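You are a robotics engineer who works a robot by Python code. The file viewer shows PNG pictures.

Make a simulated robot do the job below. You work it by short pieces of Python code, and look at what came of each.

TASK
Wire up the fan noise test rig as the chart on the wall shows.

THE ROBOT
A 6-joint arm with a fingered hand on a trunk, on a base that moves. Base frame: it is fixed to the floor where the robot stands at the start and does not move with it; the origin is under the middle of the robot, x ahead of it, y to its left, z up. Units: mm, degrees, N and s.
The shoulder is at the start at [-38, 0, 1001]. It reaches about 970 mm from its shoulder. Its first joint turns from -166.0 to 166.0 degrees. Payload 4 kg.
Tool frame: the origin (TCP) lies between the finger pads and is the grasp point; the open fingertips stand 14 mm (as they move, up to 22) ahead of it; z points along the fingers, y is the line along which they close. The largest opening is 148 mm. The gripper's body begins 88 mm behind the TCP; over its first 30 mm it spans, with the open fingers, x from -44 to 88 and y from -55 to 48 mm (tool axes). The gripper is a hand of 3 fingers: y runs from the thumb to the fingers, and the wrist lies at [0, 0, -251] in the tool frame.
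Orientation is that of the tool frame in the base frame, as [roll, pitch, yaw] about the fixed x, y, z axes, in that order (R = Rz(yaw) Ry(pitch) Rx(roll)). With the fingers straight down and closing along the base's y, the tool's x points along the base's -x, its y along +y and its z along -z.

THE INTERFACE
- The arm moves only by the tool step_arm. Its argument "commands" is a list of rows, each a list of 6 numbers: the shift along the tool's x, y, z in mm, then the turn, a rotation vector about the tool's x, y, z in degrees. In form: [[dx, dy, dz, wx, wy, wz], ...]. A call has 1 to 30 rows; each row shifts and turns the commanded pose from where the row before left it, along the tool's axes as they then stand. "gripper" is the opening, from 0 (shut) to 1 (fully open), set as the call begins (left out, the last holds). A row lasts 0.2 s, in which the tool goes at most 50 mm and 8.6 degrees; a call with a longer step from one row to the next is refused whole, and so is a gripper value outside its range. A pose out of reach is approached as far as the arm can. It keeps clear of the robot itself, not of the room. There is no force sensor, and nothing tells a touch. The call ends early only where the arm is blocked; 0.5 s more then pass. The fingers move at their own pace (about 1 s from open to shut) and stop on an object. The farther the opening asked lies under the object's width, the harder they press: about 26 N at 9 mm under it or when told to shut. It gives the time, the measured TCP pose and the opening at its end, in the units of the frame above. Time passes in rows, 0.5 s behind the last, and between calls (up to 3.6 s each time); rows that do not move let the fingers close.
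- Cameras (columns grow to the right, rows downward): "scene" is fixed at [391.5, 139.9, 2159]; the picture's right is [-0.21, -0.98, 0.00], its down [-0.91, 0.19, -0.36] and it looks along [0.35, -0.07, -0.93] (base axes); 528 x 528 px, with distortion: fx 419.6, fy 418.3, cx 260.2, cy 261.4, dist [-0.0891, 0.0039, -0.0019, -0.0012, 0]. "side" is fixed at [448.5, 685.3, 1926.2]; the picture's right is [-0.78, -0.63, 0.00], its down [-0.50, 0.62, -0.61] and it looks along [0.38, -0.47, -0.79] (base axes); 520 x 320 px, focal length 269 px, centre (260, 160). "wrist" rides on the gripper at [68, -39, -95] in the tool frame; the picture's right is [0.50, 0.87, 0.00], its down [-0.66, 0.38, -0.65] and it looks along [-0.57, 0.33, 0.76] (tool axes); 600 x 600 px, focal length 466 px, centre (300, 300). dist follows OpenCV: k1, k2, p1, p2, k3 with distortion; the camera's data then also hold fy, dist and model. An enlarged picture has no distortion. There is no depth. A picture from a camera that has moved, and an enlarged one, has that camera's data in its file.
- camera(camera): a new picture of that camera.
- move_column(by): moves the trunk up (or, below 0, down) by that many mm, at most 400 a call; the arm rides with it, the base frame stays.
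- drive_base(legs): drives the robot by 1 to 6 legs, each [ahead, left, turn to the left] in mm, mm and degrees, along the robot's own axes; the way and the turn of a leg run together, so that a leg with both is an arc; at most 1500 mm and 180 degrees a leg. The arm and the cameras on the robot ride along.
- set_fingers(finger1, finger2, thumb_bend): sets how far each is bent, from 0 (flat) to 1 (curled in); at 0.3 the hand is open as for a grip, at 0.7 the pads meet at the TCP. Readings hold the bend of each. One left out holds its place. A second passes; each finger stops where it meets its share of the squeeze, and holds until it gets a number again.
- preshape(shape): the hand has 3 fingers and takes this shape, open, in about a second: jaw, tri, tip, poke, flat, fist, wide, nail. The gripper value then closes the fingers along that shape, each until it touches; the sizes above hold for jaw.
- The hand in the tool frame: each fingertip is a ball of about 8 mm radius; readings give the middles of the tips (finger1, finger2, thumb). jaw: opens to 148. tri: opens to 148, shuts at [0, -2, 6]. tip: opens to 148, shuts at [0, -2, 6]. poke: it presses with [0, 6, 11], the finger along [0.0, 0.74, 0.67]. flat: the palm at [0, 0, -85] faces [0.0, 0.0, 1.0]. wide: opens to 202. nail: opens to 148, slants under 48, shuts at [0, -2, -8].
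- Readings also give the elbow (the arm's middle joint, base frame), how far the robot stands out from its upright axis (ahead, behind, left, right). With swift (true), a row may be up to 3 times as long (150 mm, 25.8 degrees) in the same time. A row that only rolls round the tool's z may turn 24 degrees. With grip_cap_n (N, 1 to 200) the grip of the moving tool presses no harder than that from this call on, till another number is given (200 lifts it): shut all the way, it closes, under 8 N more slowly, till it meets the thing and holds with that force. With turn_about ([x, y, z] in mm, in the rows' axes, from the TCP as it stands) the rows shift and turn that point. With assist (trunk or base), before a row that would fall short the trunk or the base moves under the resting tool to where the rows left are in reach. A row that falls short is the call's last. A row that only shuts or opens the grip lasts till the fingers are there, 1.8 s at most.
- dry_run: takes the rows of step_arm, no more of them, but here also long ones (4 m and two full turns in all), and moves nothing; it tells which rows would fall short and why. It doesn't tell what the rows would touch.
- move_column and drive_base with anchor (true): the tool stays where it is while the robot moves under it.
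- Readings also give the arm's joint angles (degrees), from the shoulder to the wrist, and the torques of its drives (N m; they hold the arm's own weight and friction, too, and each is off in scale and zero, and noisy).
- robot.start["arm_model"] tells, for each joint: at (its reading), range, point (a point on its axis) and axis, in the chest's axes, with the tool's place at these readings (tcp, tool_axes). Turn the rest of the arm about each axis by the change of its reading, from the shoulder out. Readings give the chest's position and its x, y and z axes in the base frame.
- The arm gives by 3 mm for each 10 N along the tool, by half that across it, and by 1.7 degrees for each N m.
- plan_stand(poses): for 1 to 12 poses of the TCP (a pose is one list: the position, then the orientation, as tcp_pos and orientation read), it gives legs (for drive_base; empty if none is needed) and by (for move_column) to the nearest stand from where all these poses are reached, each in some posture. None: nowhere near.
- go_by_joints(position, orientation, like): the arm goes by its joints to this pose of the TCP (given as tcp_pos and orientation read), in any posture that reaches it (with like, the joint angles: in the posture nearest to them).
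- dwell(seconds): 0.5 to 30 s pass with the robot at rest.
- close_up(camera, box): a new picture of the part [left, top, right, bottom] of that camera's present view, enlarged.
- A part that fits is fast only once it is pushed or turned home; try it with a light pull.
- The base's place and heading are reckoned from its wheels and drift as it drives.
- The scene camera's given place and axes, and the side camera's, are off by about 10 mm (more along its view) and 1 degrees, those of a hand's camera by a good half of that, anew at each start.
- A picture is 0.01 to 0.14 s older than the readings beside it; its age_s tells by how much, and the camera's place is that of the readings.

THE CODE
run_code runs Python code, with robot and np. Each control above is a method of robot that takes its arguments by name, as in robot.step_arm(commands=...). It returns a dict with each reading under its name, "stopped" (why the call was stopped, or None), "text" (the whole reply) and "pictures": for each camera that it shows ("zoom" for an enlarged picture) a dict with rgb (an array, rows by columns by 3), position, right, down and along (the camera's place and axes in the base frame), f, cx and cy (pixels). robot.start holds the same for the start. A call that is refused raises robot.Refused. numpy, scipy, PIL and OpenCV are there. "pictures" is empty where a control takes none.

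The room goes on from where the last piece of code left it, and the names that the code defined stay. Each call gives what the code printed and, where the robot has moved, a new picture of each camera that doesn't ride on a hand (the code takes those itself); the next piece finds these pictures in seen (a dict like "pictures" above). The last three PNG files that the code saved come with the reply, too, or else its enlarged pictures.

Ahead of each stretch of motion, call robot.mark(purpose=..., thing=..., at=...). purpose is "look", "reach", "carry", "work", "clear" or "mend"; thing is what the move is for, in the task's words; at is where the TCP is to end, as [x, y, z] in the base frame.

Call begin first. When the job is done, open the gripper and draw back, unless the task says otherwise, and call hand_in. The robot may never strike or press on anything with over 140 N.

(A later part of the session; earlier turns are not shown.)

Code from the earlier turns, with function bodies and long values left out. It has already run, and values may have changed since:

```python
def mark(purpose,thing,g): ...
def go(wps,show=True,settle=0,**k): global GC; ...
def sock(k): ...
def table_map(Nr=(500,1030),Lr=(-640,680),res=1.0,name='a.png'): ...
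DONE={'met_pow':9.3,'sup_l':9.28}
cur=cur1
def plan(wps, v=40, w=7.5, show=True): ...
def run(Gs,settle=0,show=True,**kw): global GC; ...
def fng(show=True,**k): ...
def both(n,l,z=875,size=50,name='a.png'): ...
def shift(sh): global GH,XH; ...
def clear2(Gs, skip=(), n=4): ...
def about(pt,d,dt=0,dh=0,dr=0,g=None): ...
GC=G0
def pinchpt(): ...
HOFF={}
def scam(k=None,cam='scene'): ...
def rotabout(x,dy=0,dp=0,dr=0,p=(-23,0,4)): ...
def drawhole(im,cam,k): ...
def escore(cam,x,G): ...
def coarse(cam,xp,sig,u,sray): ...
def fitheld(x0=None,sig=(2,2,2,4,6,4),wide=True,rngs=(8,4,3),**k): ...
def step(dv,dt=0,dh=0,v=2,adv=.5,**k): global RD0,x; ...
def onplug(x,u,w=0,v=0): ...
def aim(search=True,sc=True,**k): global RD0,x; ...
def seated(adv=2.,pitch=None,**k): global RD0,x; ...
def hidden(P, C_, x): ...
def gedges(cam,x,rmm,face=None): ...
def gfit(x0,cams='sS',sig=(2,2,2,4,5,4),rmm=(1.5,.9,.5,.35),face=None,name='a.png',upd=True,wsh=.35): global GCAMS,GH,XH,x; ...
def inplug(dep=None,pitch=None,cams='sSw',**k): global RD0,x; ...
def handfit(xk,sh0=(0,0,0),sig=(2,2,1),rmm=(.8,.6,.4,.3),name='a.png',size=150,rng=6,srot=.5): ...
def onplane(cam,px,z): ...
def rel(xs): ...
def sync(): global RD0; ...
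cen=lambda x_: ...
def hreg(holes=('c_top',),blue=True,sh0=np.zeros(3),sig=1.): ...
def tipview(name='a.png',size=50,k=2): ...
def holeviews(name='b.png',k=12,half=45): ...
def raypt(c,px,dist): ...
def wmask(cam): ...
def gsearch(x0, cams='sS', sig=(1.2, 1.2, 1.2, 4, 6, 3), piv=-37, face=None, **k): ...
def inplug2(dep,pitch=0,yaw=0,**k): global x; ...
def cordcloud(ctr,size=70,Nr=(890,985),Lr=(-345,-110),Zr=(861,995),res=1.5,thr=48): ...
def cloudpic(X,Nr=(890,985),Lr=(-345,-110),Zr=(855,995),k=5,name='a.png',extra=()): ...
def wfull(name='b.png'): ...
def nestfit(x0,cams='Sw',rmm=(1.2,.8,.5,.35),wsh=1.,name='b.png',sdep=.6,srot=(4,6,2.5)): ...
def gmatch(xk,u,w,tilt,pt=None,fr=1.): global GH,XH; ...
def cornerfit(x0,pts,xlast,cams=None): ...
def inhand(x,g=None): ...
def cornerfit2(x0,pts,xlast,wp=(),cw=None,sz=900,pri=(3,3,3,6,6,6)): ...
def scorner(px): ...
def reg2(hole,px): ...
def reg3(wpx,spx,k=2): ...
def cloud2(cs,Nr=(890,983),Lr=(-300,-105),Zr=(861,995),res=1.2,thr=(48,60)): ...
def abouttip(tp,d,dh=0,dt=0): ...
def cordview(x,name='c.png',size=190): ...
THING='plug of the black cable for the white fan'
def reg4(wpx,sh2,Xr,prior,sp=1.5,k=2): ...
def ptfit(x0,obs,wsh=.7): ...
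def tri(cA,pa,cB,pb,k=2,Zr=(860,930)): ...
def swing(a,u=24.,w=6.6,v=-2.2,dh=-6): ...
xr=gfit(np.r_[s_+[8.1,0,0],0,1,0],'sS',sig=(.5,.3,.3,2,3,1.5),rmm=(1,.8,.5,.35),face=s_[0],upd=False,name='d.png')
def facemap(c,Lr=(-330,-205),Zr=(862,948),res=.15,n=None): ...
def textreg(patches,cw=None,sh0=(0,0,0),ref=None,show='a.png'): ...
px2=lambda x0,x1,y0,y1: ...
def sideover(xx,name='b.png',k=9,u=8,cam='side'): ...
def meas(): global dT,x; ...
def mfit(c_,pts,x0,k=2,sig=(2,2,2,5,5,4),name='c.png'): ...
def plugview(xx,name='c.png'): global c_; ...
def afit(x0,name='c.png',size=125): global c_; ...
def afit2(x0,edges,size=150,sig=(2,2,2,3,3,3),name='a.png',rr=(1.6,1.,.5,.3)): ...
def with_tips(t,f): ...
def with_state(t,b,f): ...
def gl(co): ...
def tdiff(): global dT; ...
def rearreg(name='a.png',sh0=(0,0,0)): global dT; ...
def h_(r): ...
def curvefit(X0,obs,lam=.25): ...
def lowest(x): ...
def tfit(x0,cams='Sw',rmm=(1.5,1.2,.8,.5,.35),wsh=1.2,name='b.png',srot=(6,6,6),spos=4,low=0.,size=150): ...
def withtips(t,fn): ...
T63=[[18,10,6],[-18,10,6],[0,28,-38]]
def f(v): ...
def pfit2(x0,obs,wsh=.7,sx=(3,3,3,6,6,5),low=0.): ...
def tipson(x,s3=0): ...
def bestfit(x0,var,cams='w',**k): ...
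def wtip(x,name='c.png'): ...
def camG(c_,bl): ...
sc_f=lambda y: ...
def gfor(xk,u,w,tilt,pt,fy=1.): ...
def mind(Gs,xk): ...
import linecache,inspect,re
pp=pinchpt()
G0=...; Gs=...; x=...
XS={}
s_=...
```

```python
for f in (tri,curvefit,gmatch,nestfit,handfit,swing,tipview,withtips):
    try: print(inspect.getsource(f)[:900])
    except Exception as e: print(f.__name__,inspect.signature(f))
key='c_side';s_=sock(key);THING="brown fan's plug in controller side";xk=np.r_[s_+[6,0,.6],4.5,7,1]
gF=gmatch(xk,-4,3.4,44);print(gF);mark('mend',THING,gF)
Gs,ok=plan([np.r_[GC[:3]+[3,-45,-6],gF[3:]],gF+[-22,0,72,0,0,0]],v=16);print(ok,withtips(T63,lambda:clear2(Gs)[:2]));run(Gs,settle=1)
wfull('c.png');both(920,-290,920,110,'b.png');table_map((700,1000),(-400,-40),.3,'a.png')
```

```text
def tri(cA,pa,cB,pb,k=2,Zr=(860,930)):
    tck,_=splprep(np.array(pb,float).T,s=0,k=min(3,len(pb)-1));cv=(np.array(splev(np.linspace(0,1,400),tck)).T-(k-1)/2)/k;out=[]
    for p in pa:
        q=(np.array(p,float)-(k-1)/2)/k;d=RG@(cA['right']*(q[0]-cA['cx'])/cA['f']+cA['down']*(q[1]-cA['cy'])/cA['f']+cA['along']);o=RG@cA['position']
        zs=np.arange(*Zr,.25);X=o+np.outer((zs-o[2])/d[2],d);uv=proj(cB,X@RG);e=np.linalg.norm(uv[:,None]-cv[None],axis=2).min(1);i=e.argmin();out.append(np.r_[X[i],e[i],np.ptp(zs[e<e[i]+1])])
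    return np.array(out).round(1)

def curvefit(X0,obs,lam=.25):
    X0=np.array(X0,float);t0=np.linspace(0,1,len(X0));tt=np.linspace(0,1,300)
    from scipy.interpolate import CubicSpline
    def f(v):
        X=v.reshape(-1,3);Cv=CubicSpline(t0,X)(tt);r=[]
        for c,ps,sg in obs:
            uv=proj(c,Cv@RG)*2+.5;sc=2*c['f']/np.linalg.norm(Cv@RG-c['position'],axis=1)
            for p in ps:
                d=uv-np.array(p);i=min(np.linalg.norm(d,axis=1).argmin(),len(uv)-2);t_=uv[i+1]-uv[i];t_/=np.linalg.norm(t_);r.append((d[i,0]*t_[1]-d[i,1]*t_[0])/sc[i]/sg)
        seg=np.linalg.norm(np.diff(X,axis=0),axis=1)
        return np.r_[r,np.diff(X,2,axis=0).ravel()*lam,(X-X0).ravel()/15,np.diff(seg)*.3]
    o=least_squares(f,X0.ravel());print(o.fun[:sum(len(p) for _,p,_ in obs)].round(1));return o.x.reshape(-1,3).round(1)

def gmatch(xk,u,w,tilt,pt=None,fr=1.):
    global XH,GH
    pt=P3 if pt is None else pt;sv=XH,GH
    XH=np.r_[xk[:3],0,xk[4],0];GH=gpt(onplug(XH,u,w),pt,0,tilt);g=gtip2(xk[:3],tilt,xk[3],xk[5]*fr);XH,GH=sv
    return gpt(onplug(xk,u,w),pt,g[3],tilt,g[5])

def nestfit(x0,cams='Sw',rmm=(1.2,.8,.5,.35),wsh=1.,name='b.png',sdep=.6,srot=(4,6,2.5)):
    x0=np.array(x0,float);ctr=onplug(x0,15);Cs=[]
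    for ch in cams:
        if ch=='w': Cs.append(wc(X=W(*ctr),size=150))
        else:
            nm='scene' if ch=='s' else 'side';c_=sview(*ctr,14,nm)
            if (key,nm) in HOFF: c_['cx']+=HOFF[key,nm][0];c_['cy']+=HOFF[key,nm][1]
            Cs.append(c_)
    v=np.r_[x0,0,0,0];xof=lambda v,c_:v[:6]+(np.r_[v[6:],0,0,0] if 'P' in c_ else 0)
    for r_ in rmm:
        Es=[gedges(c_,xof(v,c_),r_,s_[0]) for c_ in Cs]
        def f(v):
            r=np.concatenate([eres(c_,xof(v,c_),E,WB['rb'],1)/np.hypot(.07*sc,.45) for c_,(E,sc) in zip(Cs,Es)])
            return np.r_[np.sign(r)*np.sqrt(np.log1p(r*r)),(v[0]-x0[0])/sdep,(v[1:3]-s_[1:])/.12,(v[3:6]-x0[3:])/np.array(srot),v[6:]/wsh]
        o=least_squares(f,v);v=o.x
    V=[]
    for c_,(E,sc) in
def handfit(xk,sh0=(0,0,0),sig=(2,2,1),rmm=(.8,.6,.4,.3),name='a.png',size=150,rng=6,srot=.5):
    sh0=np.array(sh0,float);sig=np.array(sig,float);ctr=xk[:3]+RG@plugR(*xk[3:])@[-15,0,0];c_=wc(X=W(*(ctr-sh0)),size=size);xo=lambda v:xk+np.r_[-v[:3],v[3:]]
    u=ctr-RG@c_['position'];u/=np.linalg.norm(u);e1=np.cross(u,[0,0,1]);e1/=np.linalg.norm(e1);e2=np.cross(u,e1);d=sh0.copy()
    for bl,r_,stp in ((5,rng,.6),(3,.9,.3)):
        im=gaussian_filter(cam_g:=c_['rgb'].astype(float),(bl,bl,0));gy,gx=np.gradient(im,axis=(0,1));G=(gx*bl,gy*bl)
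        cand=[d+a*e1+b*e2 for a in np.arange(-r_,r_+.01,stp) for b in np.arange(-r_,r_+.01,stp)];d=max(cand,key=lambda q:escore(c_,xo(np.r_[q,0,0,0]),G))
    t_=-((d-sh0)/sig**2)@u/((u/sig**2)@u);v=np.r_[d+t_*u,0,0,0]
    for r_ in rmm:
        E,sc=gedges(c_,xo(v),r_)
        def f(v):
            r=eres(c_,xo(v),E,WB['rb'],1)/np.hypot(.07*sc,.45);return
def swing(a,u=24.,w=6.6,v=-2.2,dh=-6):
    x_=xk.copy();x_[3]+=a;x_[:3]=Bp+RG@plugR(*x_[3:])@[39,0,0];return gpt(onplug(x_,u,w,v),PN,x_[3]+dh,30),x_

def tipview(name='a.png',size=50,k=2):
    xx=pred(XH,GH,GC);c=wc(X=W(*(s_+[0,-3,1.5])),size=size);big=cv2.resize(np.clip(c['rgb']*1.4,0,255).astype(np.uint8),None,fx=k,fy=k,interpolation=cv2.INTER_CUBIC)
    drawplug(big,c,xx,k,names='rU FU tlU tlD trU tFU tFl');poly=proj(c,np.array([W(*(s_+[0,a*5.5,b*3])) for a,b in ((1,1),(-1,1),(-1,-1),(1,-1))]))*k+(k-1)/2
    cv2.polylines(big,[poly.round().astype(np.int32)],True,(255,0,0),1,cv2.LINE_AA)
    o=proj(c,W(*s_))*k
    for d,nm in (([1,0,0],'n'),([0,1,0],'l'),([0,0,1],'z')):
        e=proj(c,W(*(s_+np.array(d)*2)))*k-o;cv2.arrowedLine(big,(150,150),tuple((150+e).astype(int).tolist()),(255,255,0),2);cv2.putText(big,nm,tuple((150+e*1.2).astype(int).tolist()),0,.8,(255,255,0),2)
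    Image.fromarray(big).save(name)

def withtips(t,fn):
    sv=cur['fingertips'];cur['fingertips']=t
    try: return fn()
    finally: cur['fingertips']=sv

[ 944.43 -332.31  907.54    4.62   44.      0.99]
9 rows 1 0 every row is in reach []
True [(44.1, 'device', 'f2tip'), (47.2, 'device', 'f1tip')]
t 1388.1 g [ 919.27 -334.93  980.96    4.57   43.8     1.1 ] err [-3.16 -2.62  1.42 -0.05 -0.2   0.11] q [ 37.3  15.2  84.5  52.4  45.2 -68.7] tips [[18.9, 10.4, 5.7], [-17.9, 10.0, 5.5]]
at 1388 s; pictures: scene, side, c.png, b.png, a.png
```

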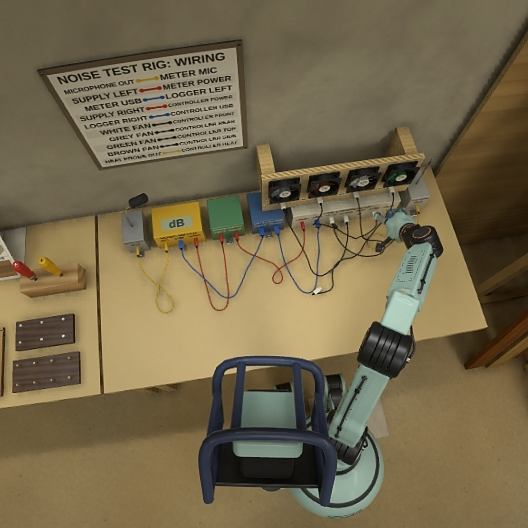

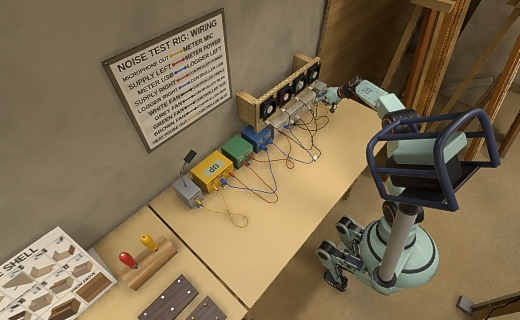

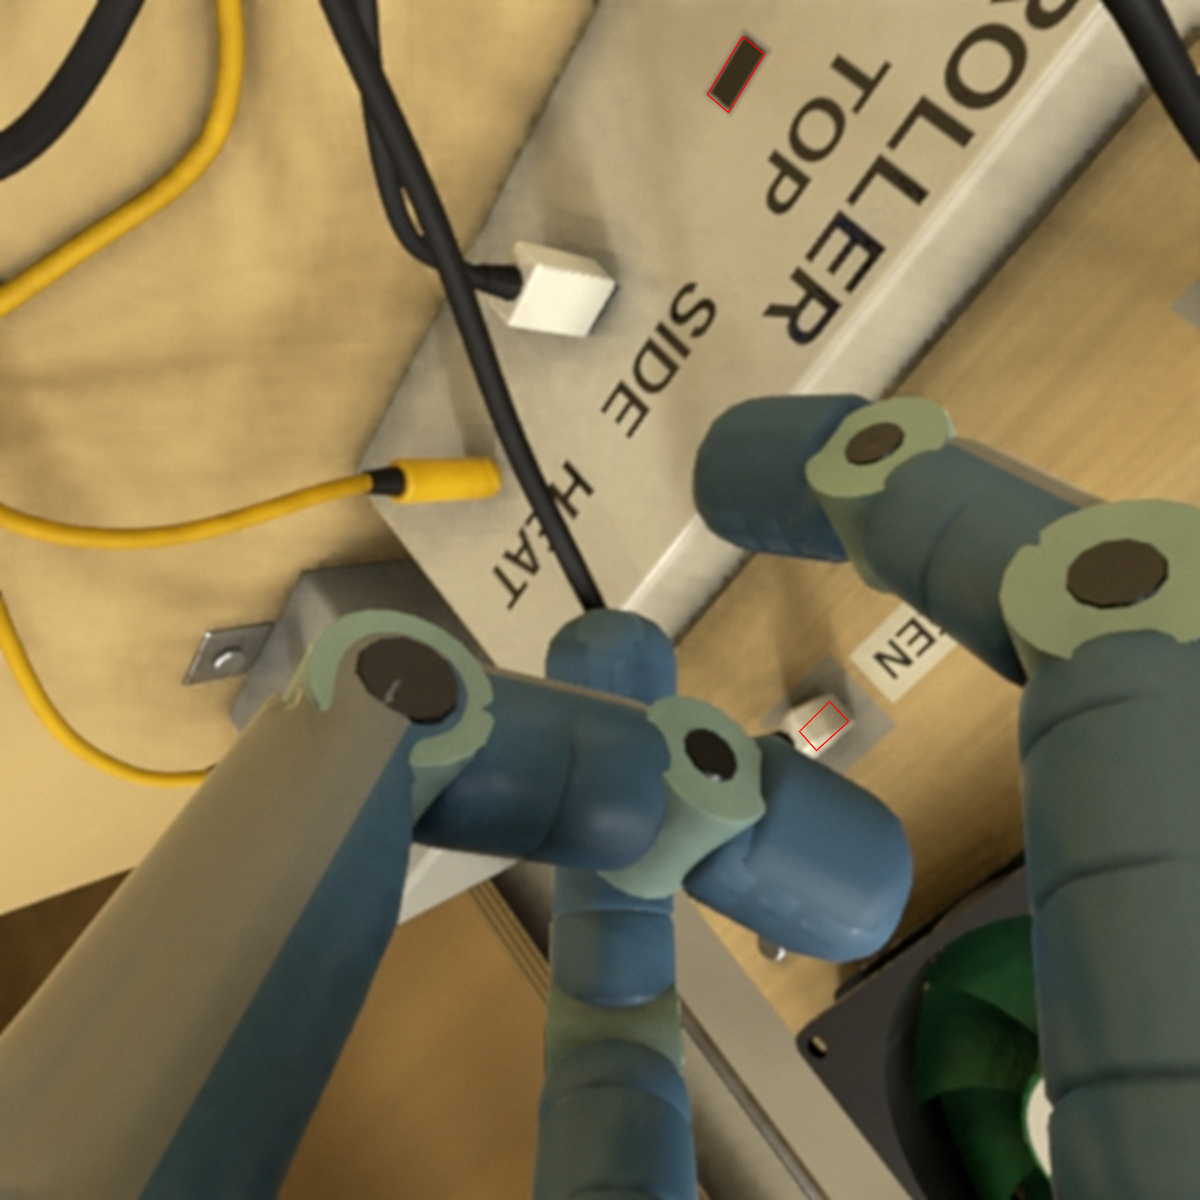

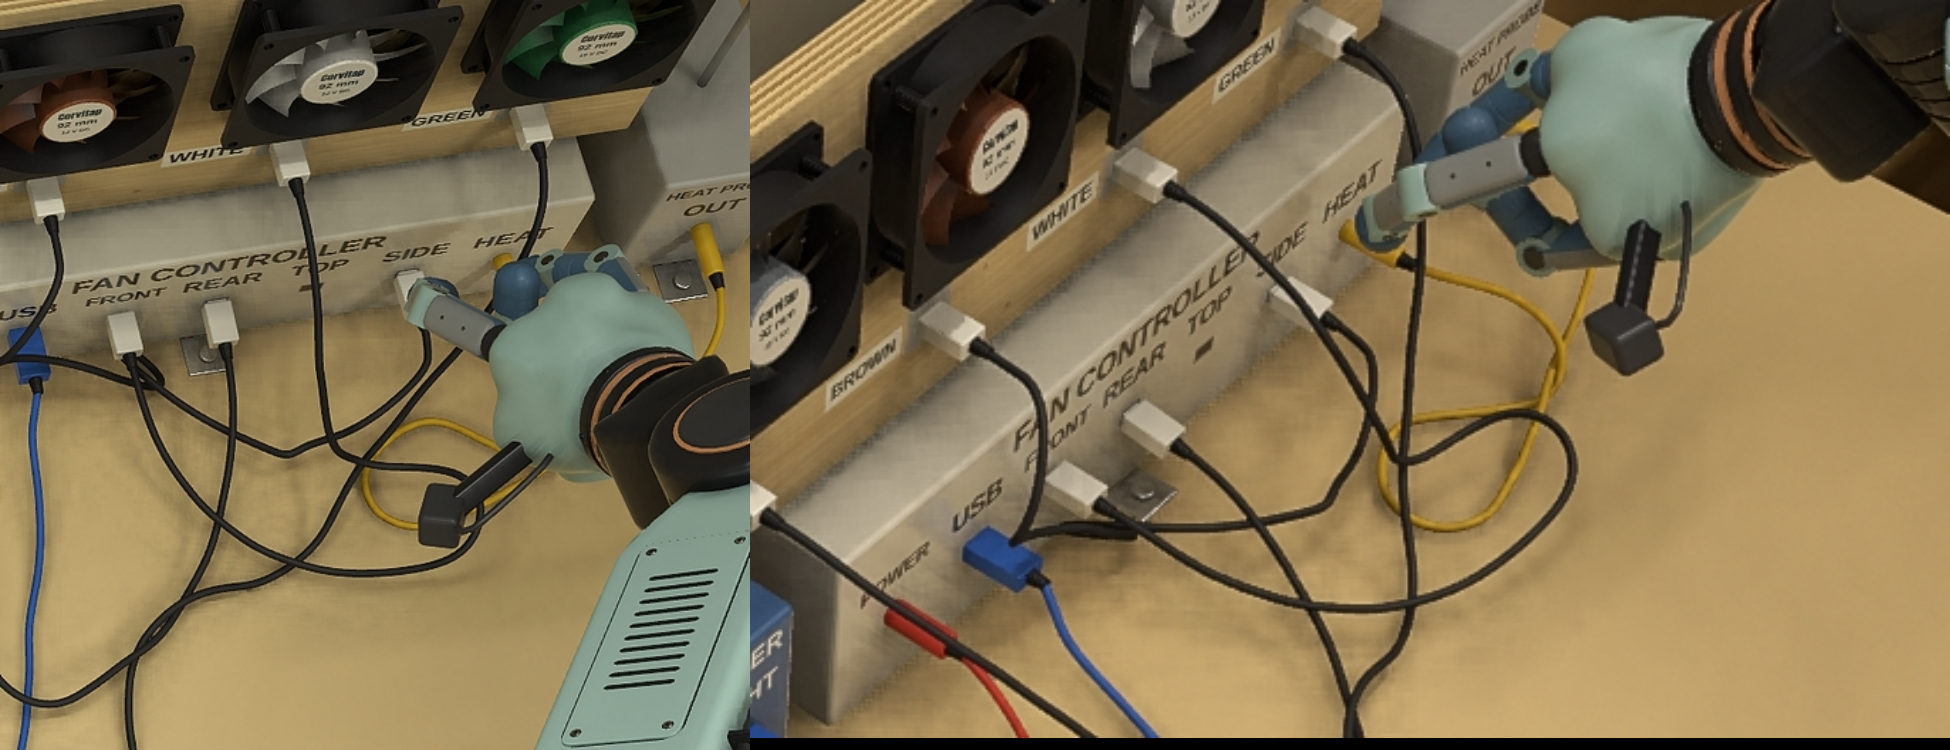

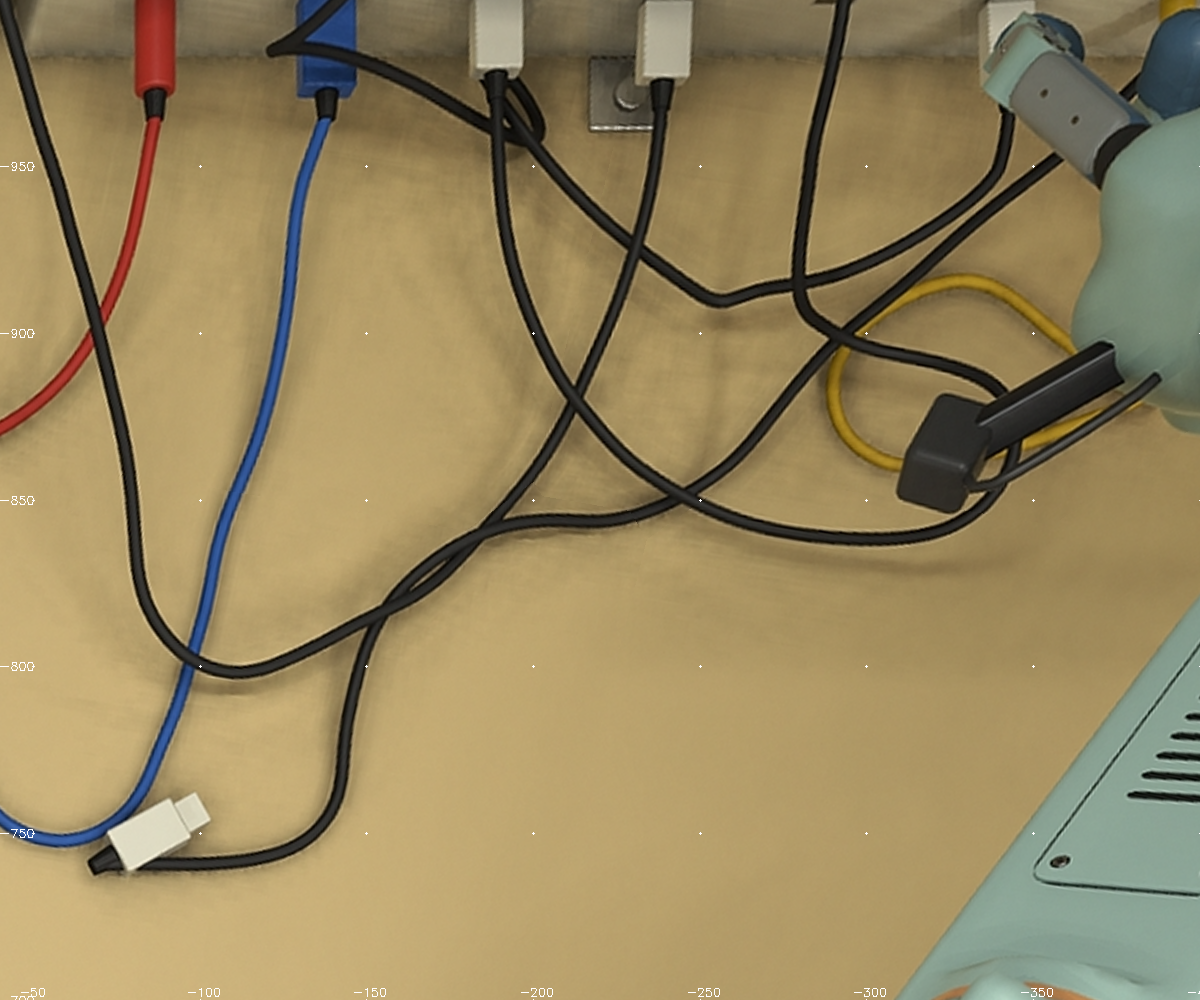

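```python
xk=gfit(xk,'S',sig=(1.,.3,.3,3,3,2),rmm=(1.5,1.2,.9,.7,.5,.35),face=s_[0],name='a.png',upd=False)
xk=np.r_[s_+[6,0,.6],4.5,7,1];gF=gmatch(xk,-4.5,3.6,44)
Gs,ok=plan([gF+[6,12,62,0,0,0],gF+[7,11,30,0,0,0],gF+[1,0,15,0,0,0]],v=12);print(ok,withtips(T63,lambda:clear2(Gs)[:3]));run(Gs,settle=1)
xk,sh=nestfit(xk,'sSw',rmm=(2.2,1.8,1.4,1,.7,.5,.35),name='b.png',wsh=1.2,sdep=1,srot=(3,3,2));print(tipson(xk));wfull('c.png');both(*(s_+[-30,0,10]),60,'a.png')
```

```text
plug rel [6.22 0.51 0.5 ] ypr [ 5.47  7.79 -0.09] sd [0.2  0.41 0.41 0.88 0.89 0.8 ] n [52] wrist off 
9 rows 1 0 every row is in reach []
True [(7.3, 'c_side', 'f1tip'), (9.2, 'c_side', 'f2tip'), (11.1, 'device', 'f2tip')]
t 1390.3 g [ 940.49 -334.9   923.16    4.57   43.8     1.1 ] err [-4.41 -2.54  0.48 -0.05 -0.2   0.11] q [ 35.   20.4  85.4  56.9  39.8 -74.2] tips [[18.9, 10.4, 5.7], [-17.9, 10.0, 5.5]]
nest [6.17 0.16 0.  ] [ 2.95  5.43 -0.46] hand shift [-1.7  -0.1   0.38]
[[-3.1, 17.5, 18.9], [-2.6, -19.3, 17.7]]
at 1390 s; pictures: scene, side, b.png, c.png, a.png
```

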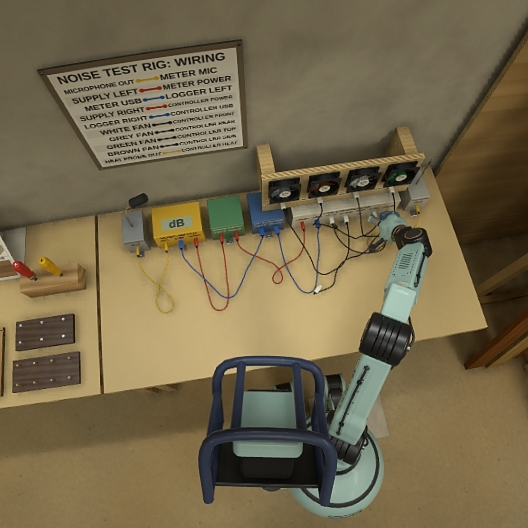

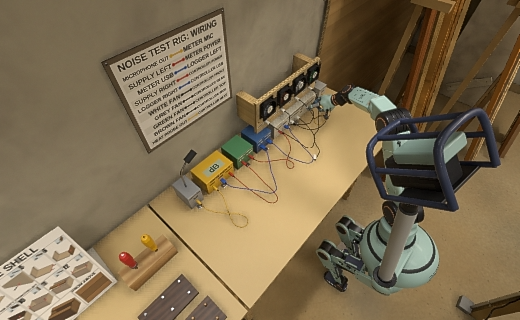

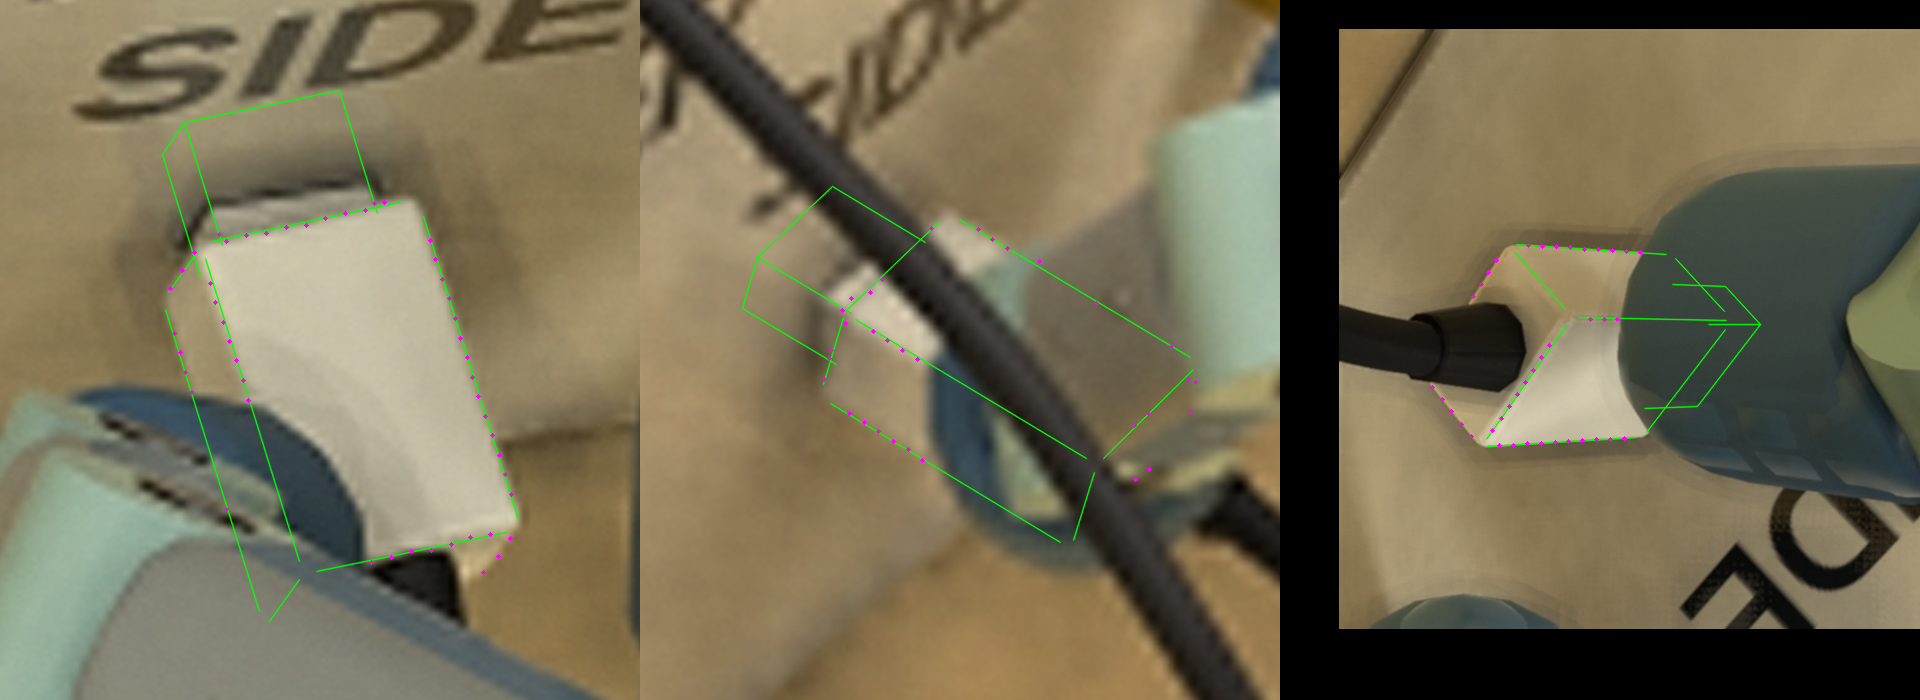

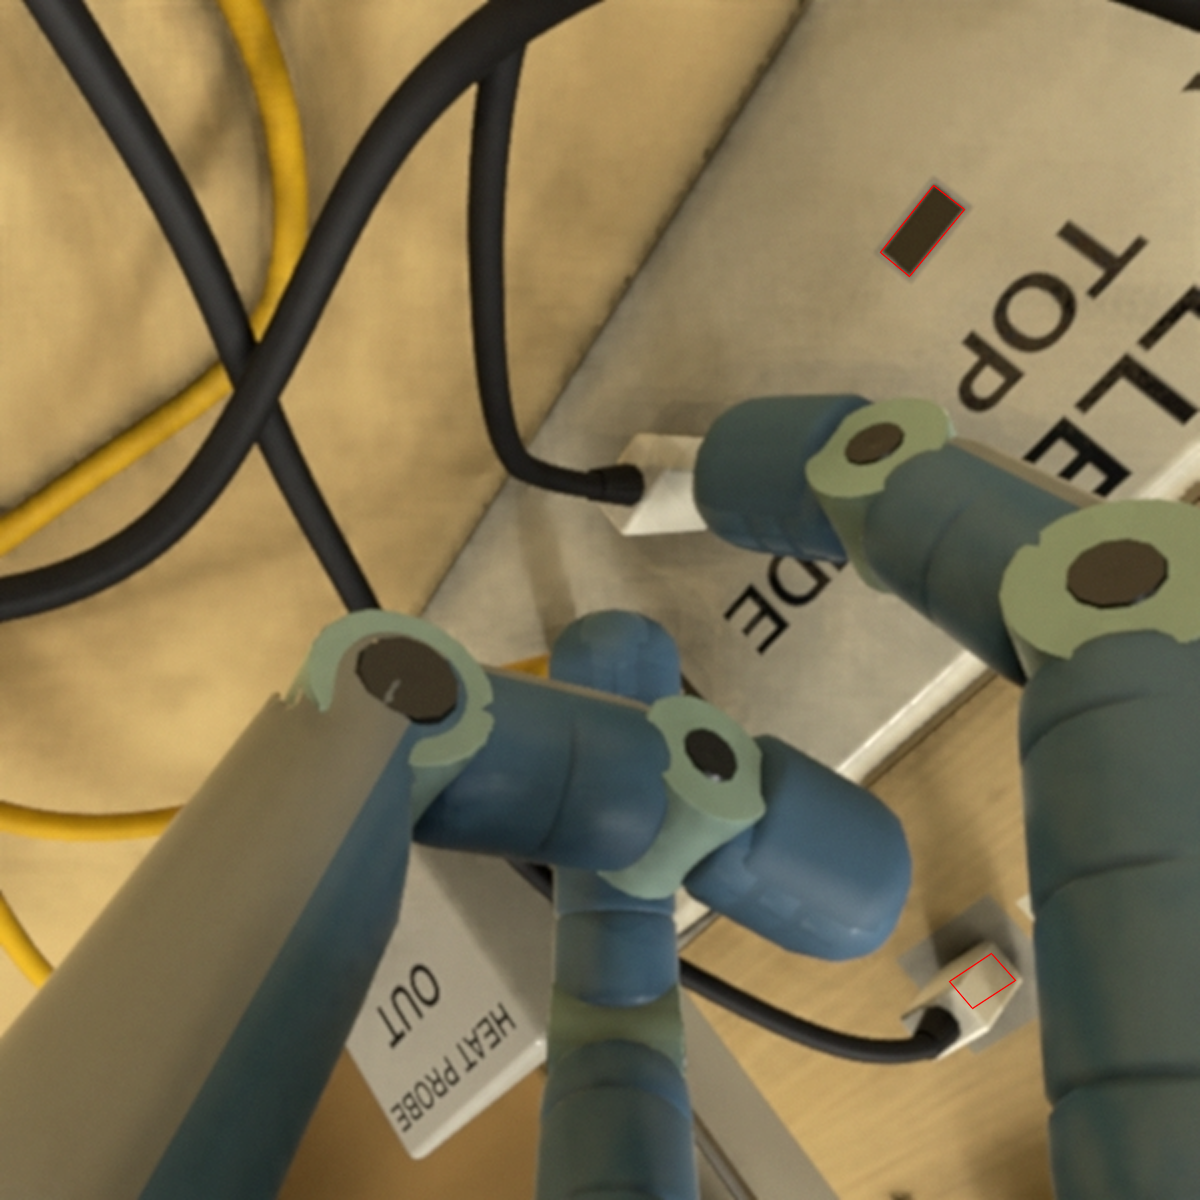

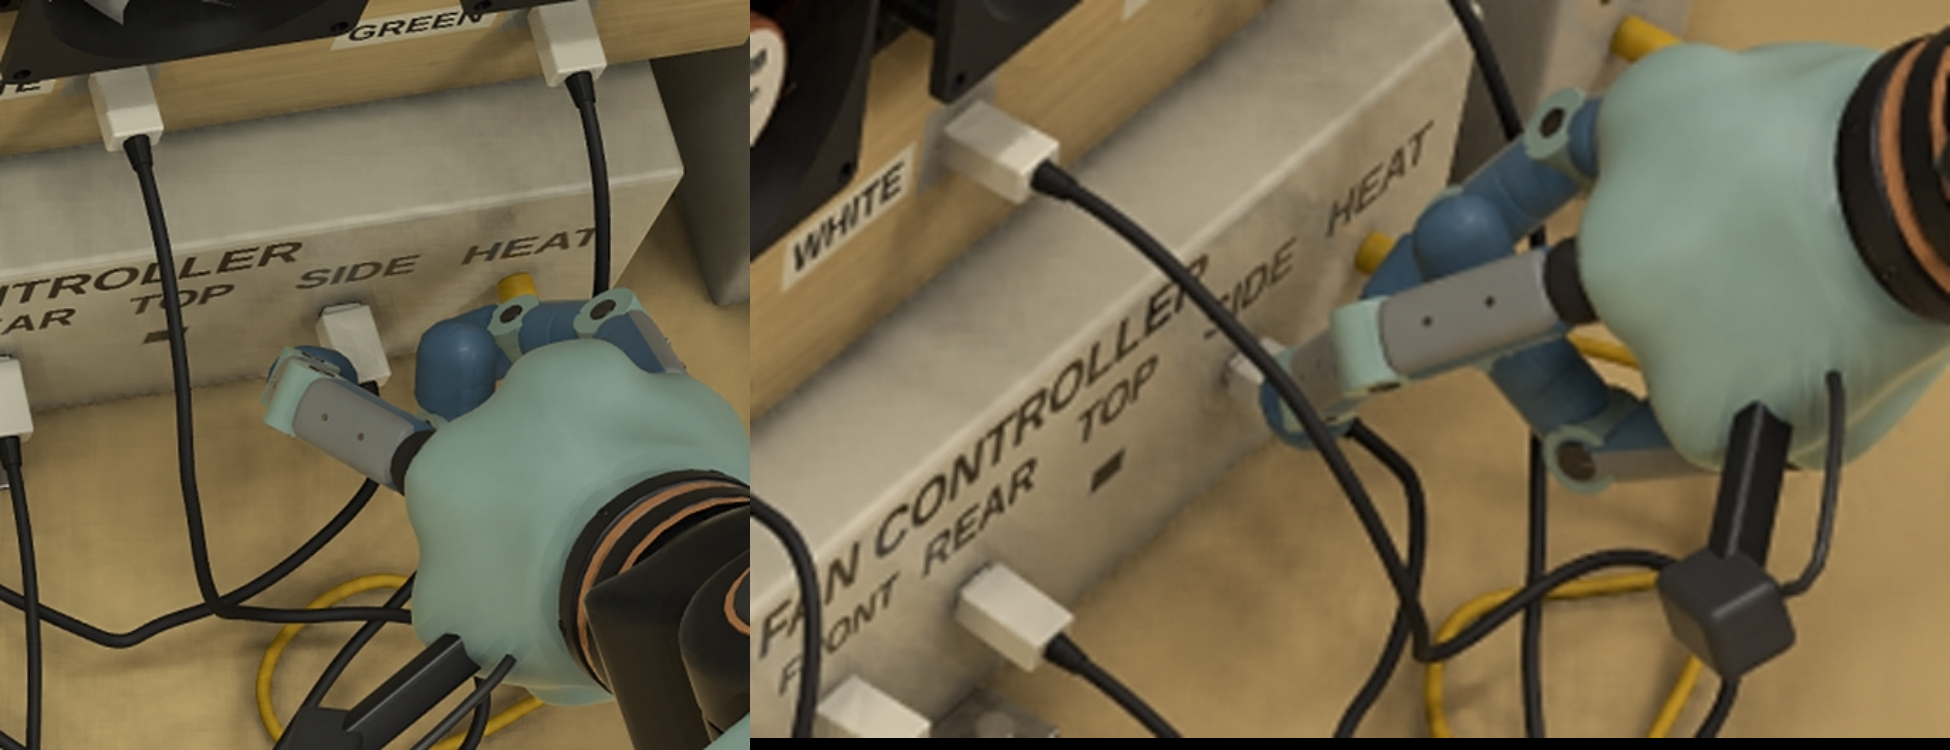

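```python
def repress(xk,sh,cams='sS',push=13.):
    shift(sh);gF=gmatch(xk,-4.4,3.4,44);go([gF],cmd=True,v=6,settle=1)
    fng(a=.725,b=.725);T=np.array(cur['fingertips'])[:2];gap=T[0,0]-T[1,0]
    x=gfit(xk,cams,sig=(1.,.3,.3,3,4,2),rmm=(1.5,1.2,.9,.7,.5,.35),face=s_[0],name='a.png');print('gap',gap,tipson(x),cur['joint torques']);cordview(x,'c.png')
    if not(13.5<gap<19.5): return x
    G0=GC.copy();dl=.55*x[3];dz=np.clip(.5*x[4],0,4)+2.2
    run(np.array([G0+np.r_[push*f,dl*min(1,f*1.6),dz*min(1,f*1.3),-x[3]*f*.8,0,0] for f in (.15,.3,.45,.6,.75,.88,1)]))
    x=gfit(np.r_[s_+[8,0,.2],0,1,0],cams,sig=(1.,.3,.3,2,3,2),rmm=(1.5,1.2,.9,.7,.5,.35),face=s_[0],name='b.png');print(tipson(x),cur['joint torques'],cur['fingertips'][:2]);return x
x=repress(xk,sh,'s' if 0 else 'sS')
```

```text
t 1391.3 g [ 942.46 -332.    908.57    2.77   43.7    -0.4 ] err [-1.63 -1.39  0.72 -0.14 -0.3   0.06] q [ 33.7  20.3  87.9  58.3  35.3 -75.6] tips [[18.9, 10.4, 5.7], [-17.9, 10.0, 5.5]]
t 1392.5 bend [0.69, 0.7, 1.0] [[9.1, 2.6, 6.4], [-8.4, 3.2, 4.3], [0.4, 28.1, -38.3]] w 36.2
plug rel [5.91 0.37 0.26] ypr [ 2.94  7.4  -1.03] sd [0.06 0.13 0.23 0.4  0.74 0.53] n [59, 38] wrist off 
gap 17.5 [[-10.2, 8.9, -0.6], [-11.0, -8.7, 1.3]] [4.64, -17.84, 0.44, -6.03, 0.09, -0.06, 0.09]
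t 1394.2 g [ 951.1  -331.33  916.46    0.67   43.9    -0.4 ] err [-5.99 -2.34  2.72  0.11 -0.1   0.06] q [ 32.4  20.5  86.4  55.3  33.6 -70.3] tips [[9.8, -3.1, 3.3], [-8.3, -2.1, 3.2]]
plug rel [8.04 0.28 0.39] ypr [ 1.38  3.43 -2.45] sd [0.06 0.13 0.22 0.42 0.75 0.54] n [51, 31] wrist off 
[[-5.0, 9.7, 0.6], [-4.6, -8.4, 0.7]] [1.45, -20.27, 0.35, -10.52, 1.52, -1.25, 0.08] [[9.8, -3.1, 3.3], [-8.3, -2.1, 3.2]]
at 1394 s; pictures: scene, side, a.png, c.png, b.png
```

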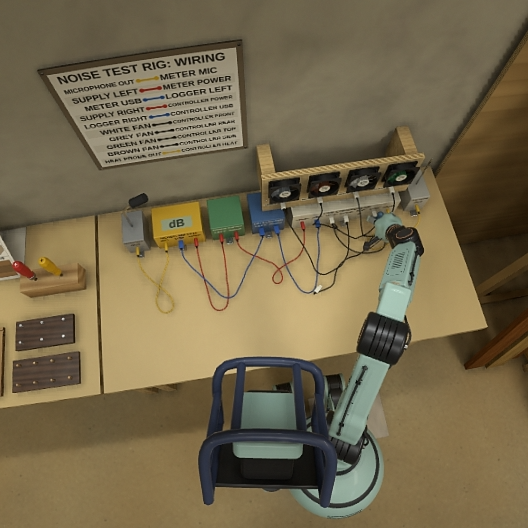

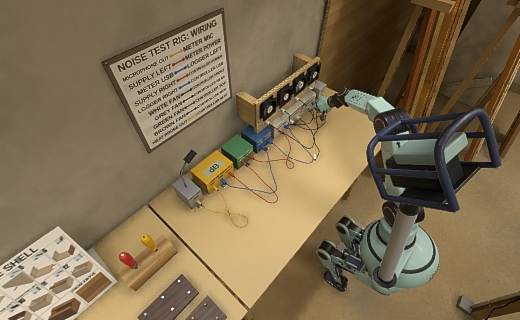

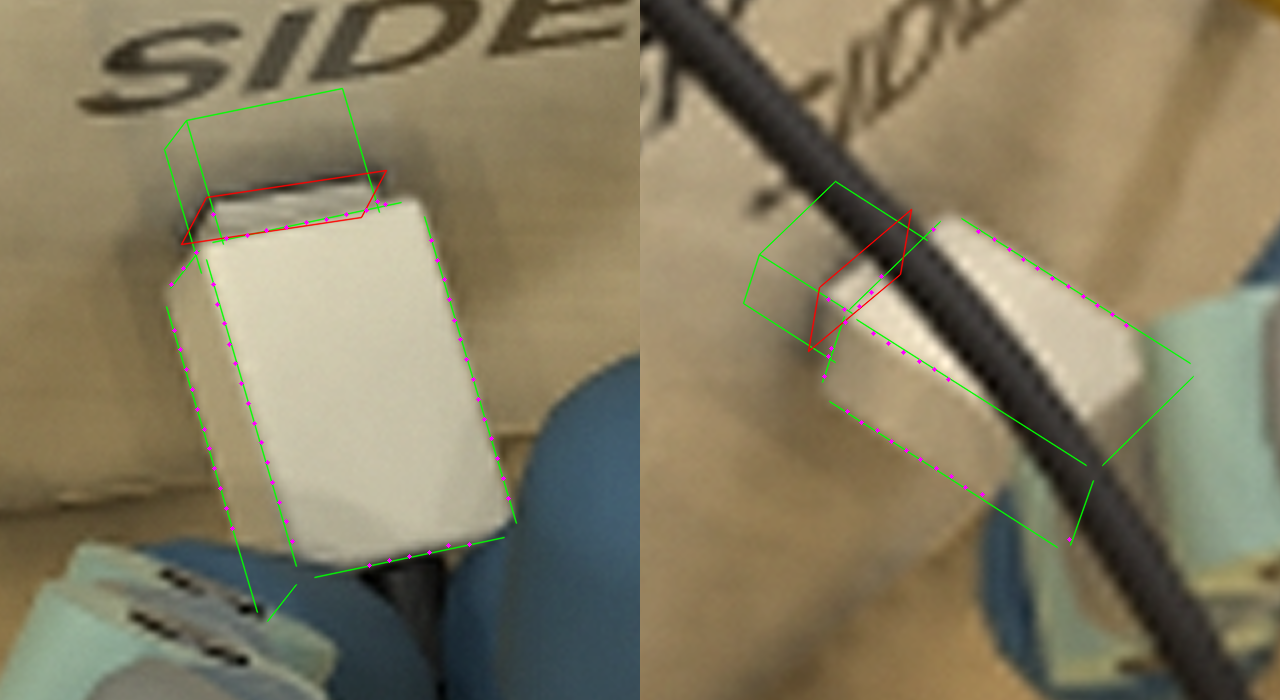

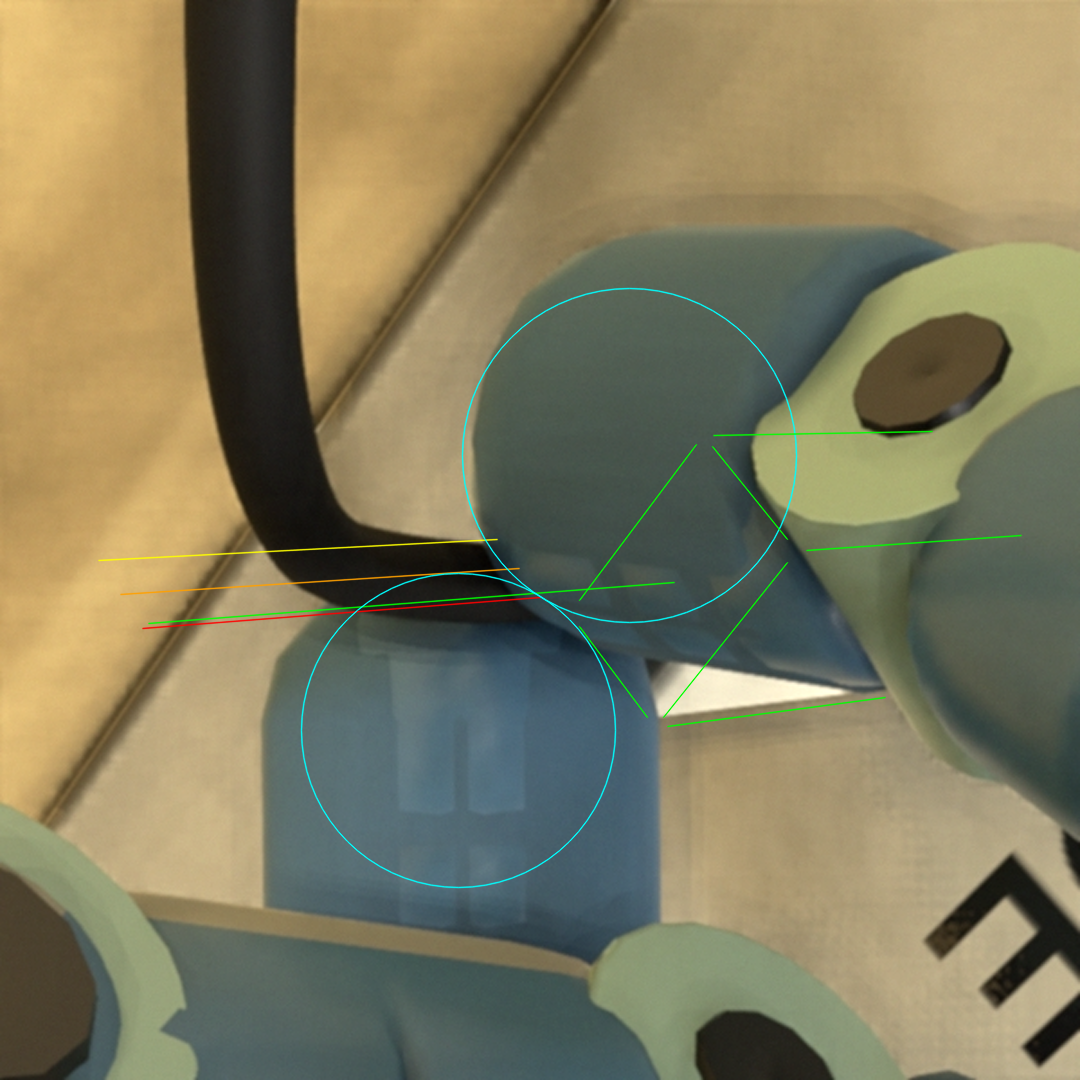

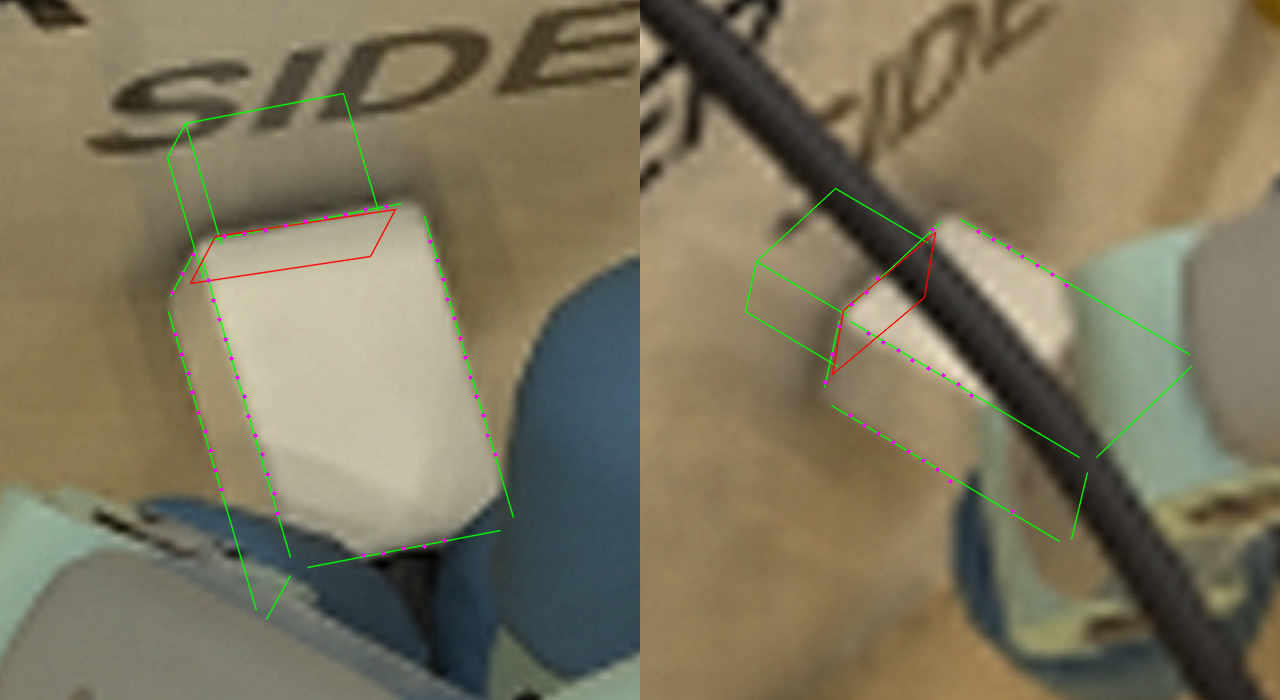

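```python
def finish(cams='sS',extra=(4,.5,1.3),back=(-12,0,-3.2)):
    G0=GC.copy();run(np.array([G0+np.r_[np.array(extra)*f,0,0,0] for f in (.33,.67,1)]))
    x=gfit(np.r_[s_+[8.3,0,.2],0,1,0],cams,sig=(1.,.3,.3,2,3,2),rmm=(1.2,.9,.7,.5,.35),face=s_[0],name='a.png');print(cur['joint torques'])
    if x[0]-s_[0]<7.8: return False
    G0=GC.copy();mark('clear',THING,G0+[-20,10,70,0,0,0]);run(np.array([G0+np.r_[np.array(back)*f,0,0,0] for f in (.3,.6,.85,1)]));print(cur['joint torques']);fng(a=.63,b=.63);return True
if finish():
    G0=GC.copy();xr_=np.r_[sock('c_rear')+[7,0,.5],-.3,7.5,-1.3];gF=gmatch(xr_,-4.5,3.6,44)
    wp=[G0+[0,0,16,0,0,0],G0+[2,9,32,0,0,0],G0+[-4,12,70,0,0,0],np.r_[925,-290,1018,gF[3:]],np.r_[925,-225,1018,gF[3:]],gF+[5,12,66,0,0,0],gF+[7,11,30,0,0,0],gF+[1,0,15,0,0,0]]
    Gs,ok=plan(wp,v=14);print(ok,withtips(T63,lambda:clear2(Gs[1:])[:4]))
    THING="grey fan's plug in controller rear";mark('mend',THING,gF);run(Gs,settle=1)
    gfit(np.r_[s_+[8.3,0,.2],0,0,0],'sS',sig=(1.,.3,.3,2,3,2),rmm=(1.2,.9,.7,.5,.35),face=s_[0],name='a.png',upd=False)
    key='c_rear';s_=sock(key)
    xk,sh=nestfit(xr_,'sSw',rmm=(2.2,1.8,1.4,1,.7,.5,.35),name='b.png',wsh=1.5,sdep=.3,srot=(1,1,1));print(tipson(xk));wfull('c.png')
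```

```text
t 1395.0 g [ 953.29 -331.11  916.26    0.67   43.9    -0.4 ] err [-7.8  -2.62  1.22  0.11 -0.1   0.06] q [ 32.3  20.7  85.8  54.5  33.7 -69.2] tips [[8.2, -3.6, 2.7], [-8.0, -2.9, 2.9]]
plug rel [8.13 0.22 0.6 ] ypr [ 0.56  3.5  -2.28] sd [0.06 0.14 0.24 0.47 0.79 0.56] n [46, 32] wrist off 
[-0.5, -20.14, 0.54, -11.59, 1.76, -1.04, 0.12]
t 1396.3 g [ 946.87 -331.95  912.96    0.67   44.2    -0.4 ] err [-2.22 -3.46  1.12  0.11  0.2   0.06] q [ 32.7  19.9  87.9  56.8  33.2 -72.1] tips [[8.2, 2.2, 5.0], [-8.0, 2.0, 4.5]]
[3.39, -19.43, 0.64, -7.11, 0.47, -0.38, 0.13]
t 1397.5 bend [0.63, 0.63, 1.0] [[17.6, 10.6, 6.2], [-17.7, 9.9, 5.6], [0.5, 28.0, -39.1]] w 36.3
24 rows 1 0 every row is in reach []
True [(7.5, 'c_rear', 'f2tip'), (7.7, 'c_rear', 'f1tip'), (11.6, 'device', 'f1tip'), (12.0, 'device', 'f2tip')]
t 1402.7 g [ 942.93 -229.9   923.26   -0.43   44.1    -1.  ] err [-2.8  -1.24  1.    0.04  0.1   0.29] q [ 21.8  11.5  98.3  51.1  22.5 -61.5] tips [[17.6, 10.6, 6.2], [-17.7, 10.7, 6.4]]
plug rel [8.08 0.06 0.04] ypr [ 0.04  1.73 -2.02] sd [0.14 0.14 0.29 0.29 0.64 0.54] n [72, 12] wrist off 
nest [ 6.66  0.02 -0.04] [-0.11  6.62 -0.54] hand shift [ 0.11 -0.42 -0.75]
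[[-1.2, 17.6, 18.1], [-1.2, -17.7, 18.5]]
at 1403 s; pictures: scene, side, a.png, b.png, c.png
```

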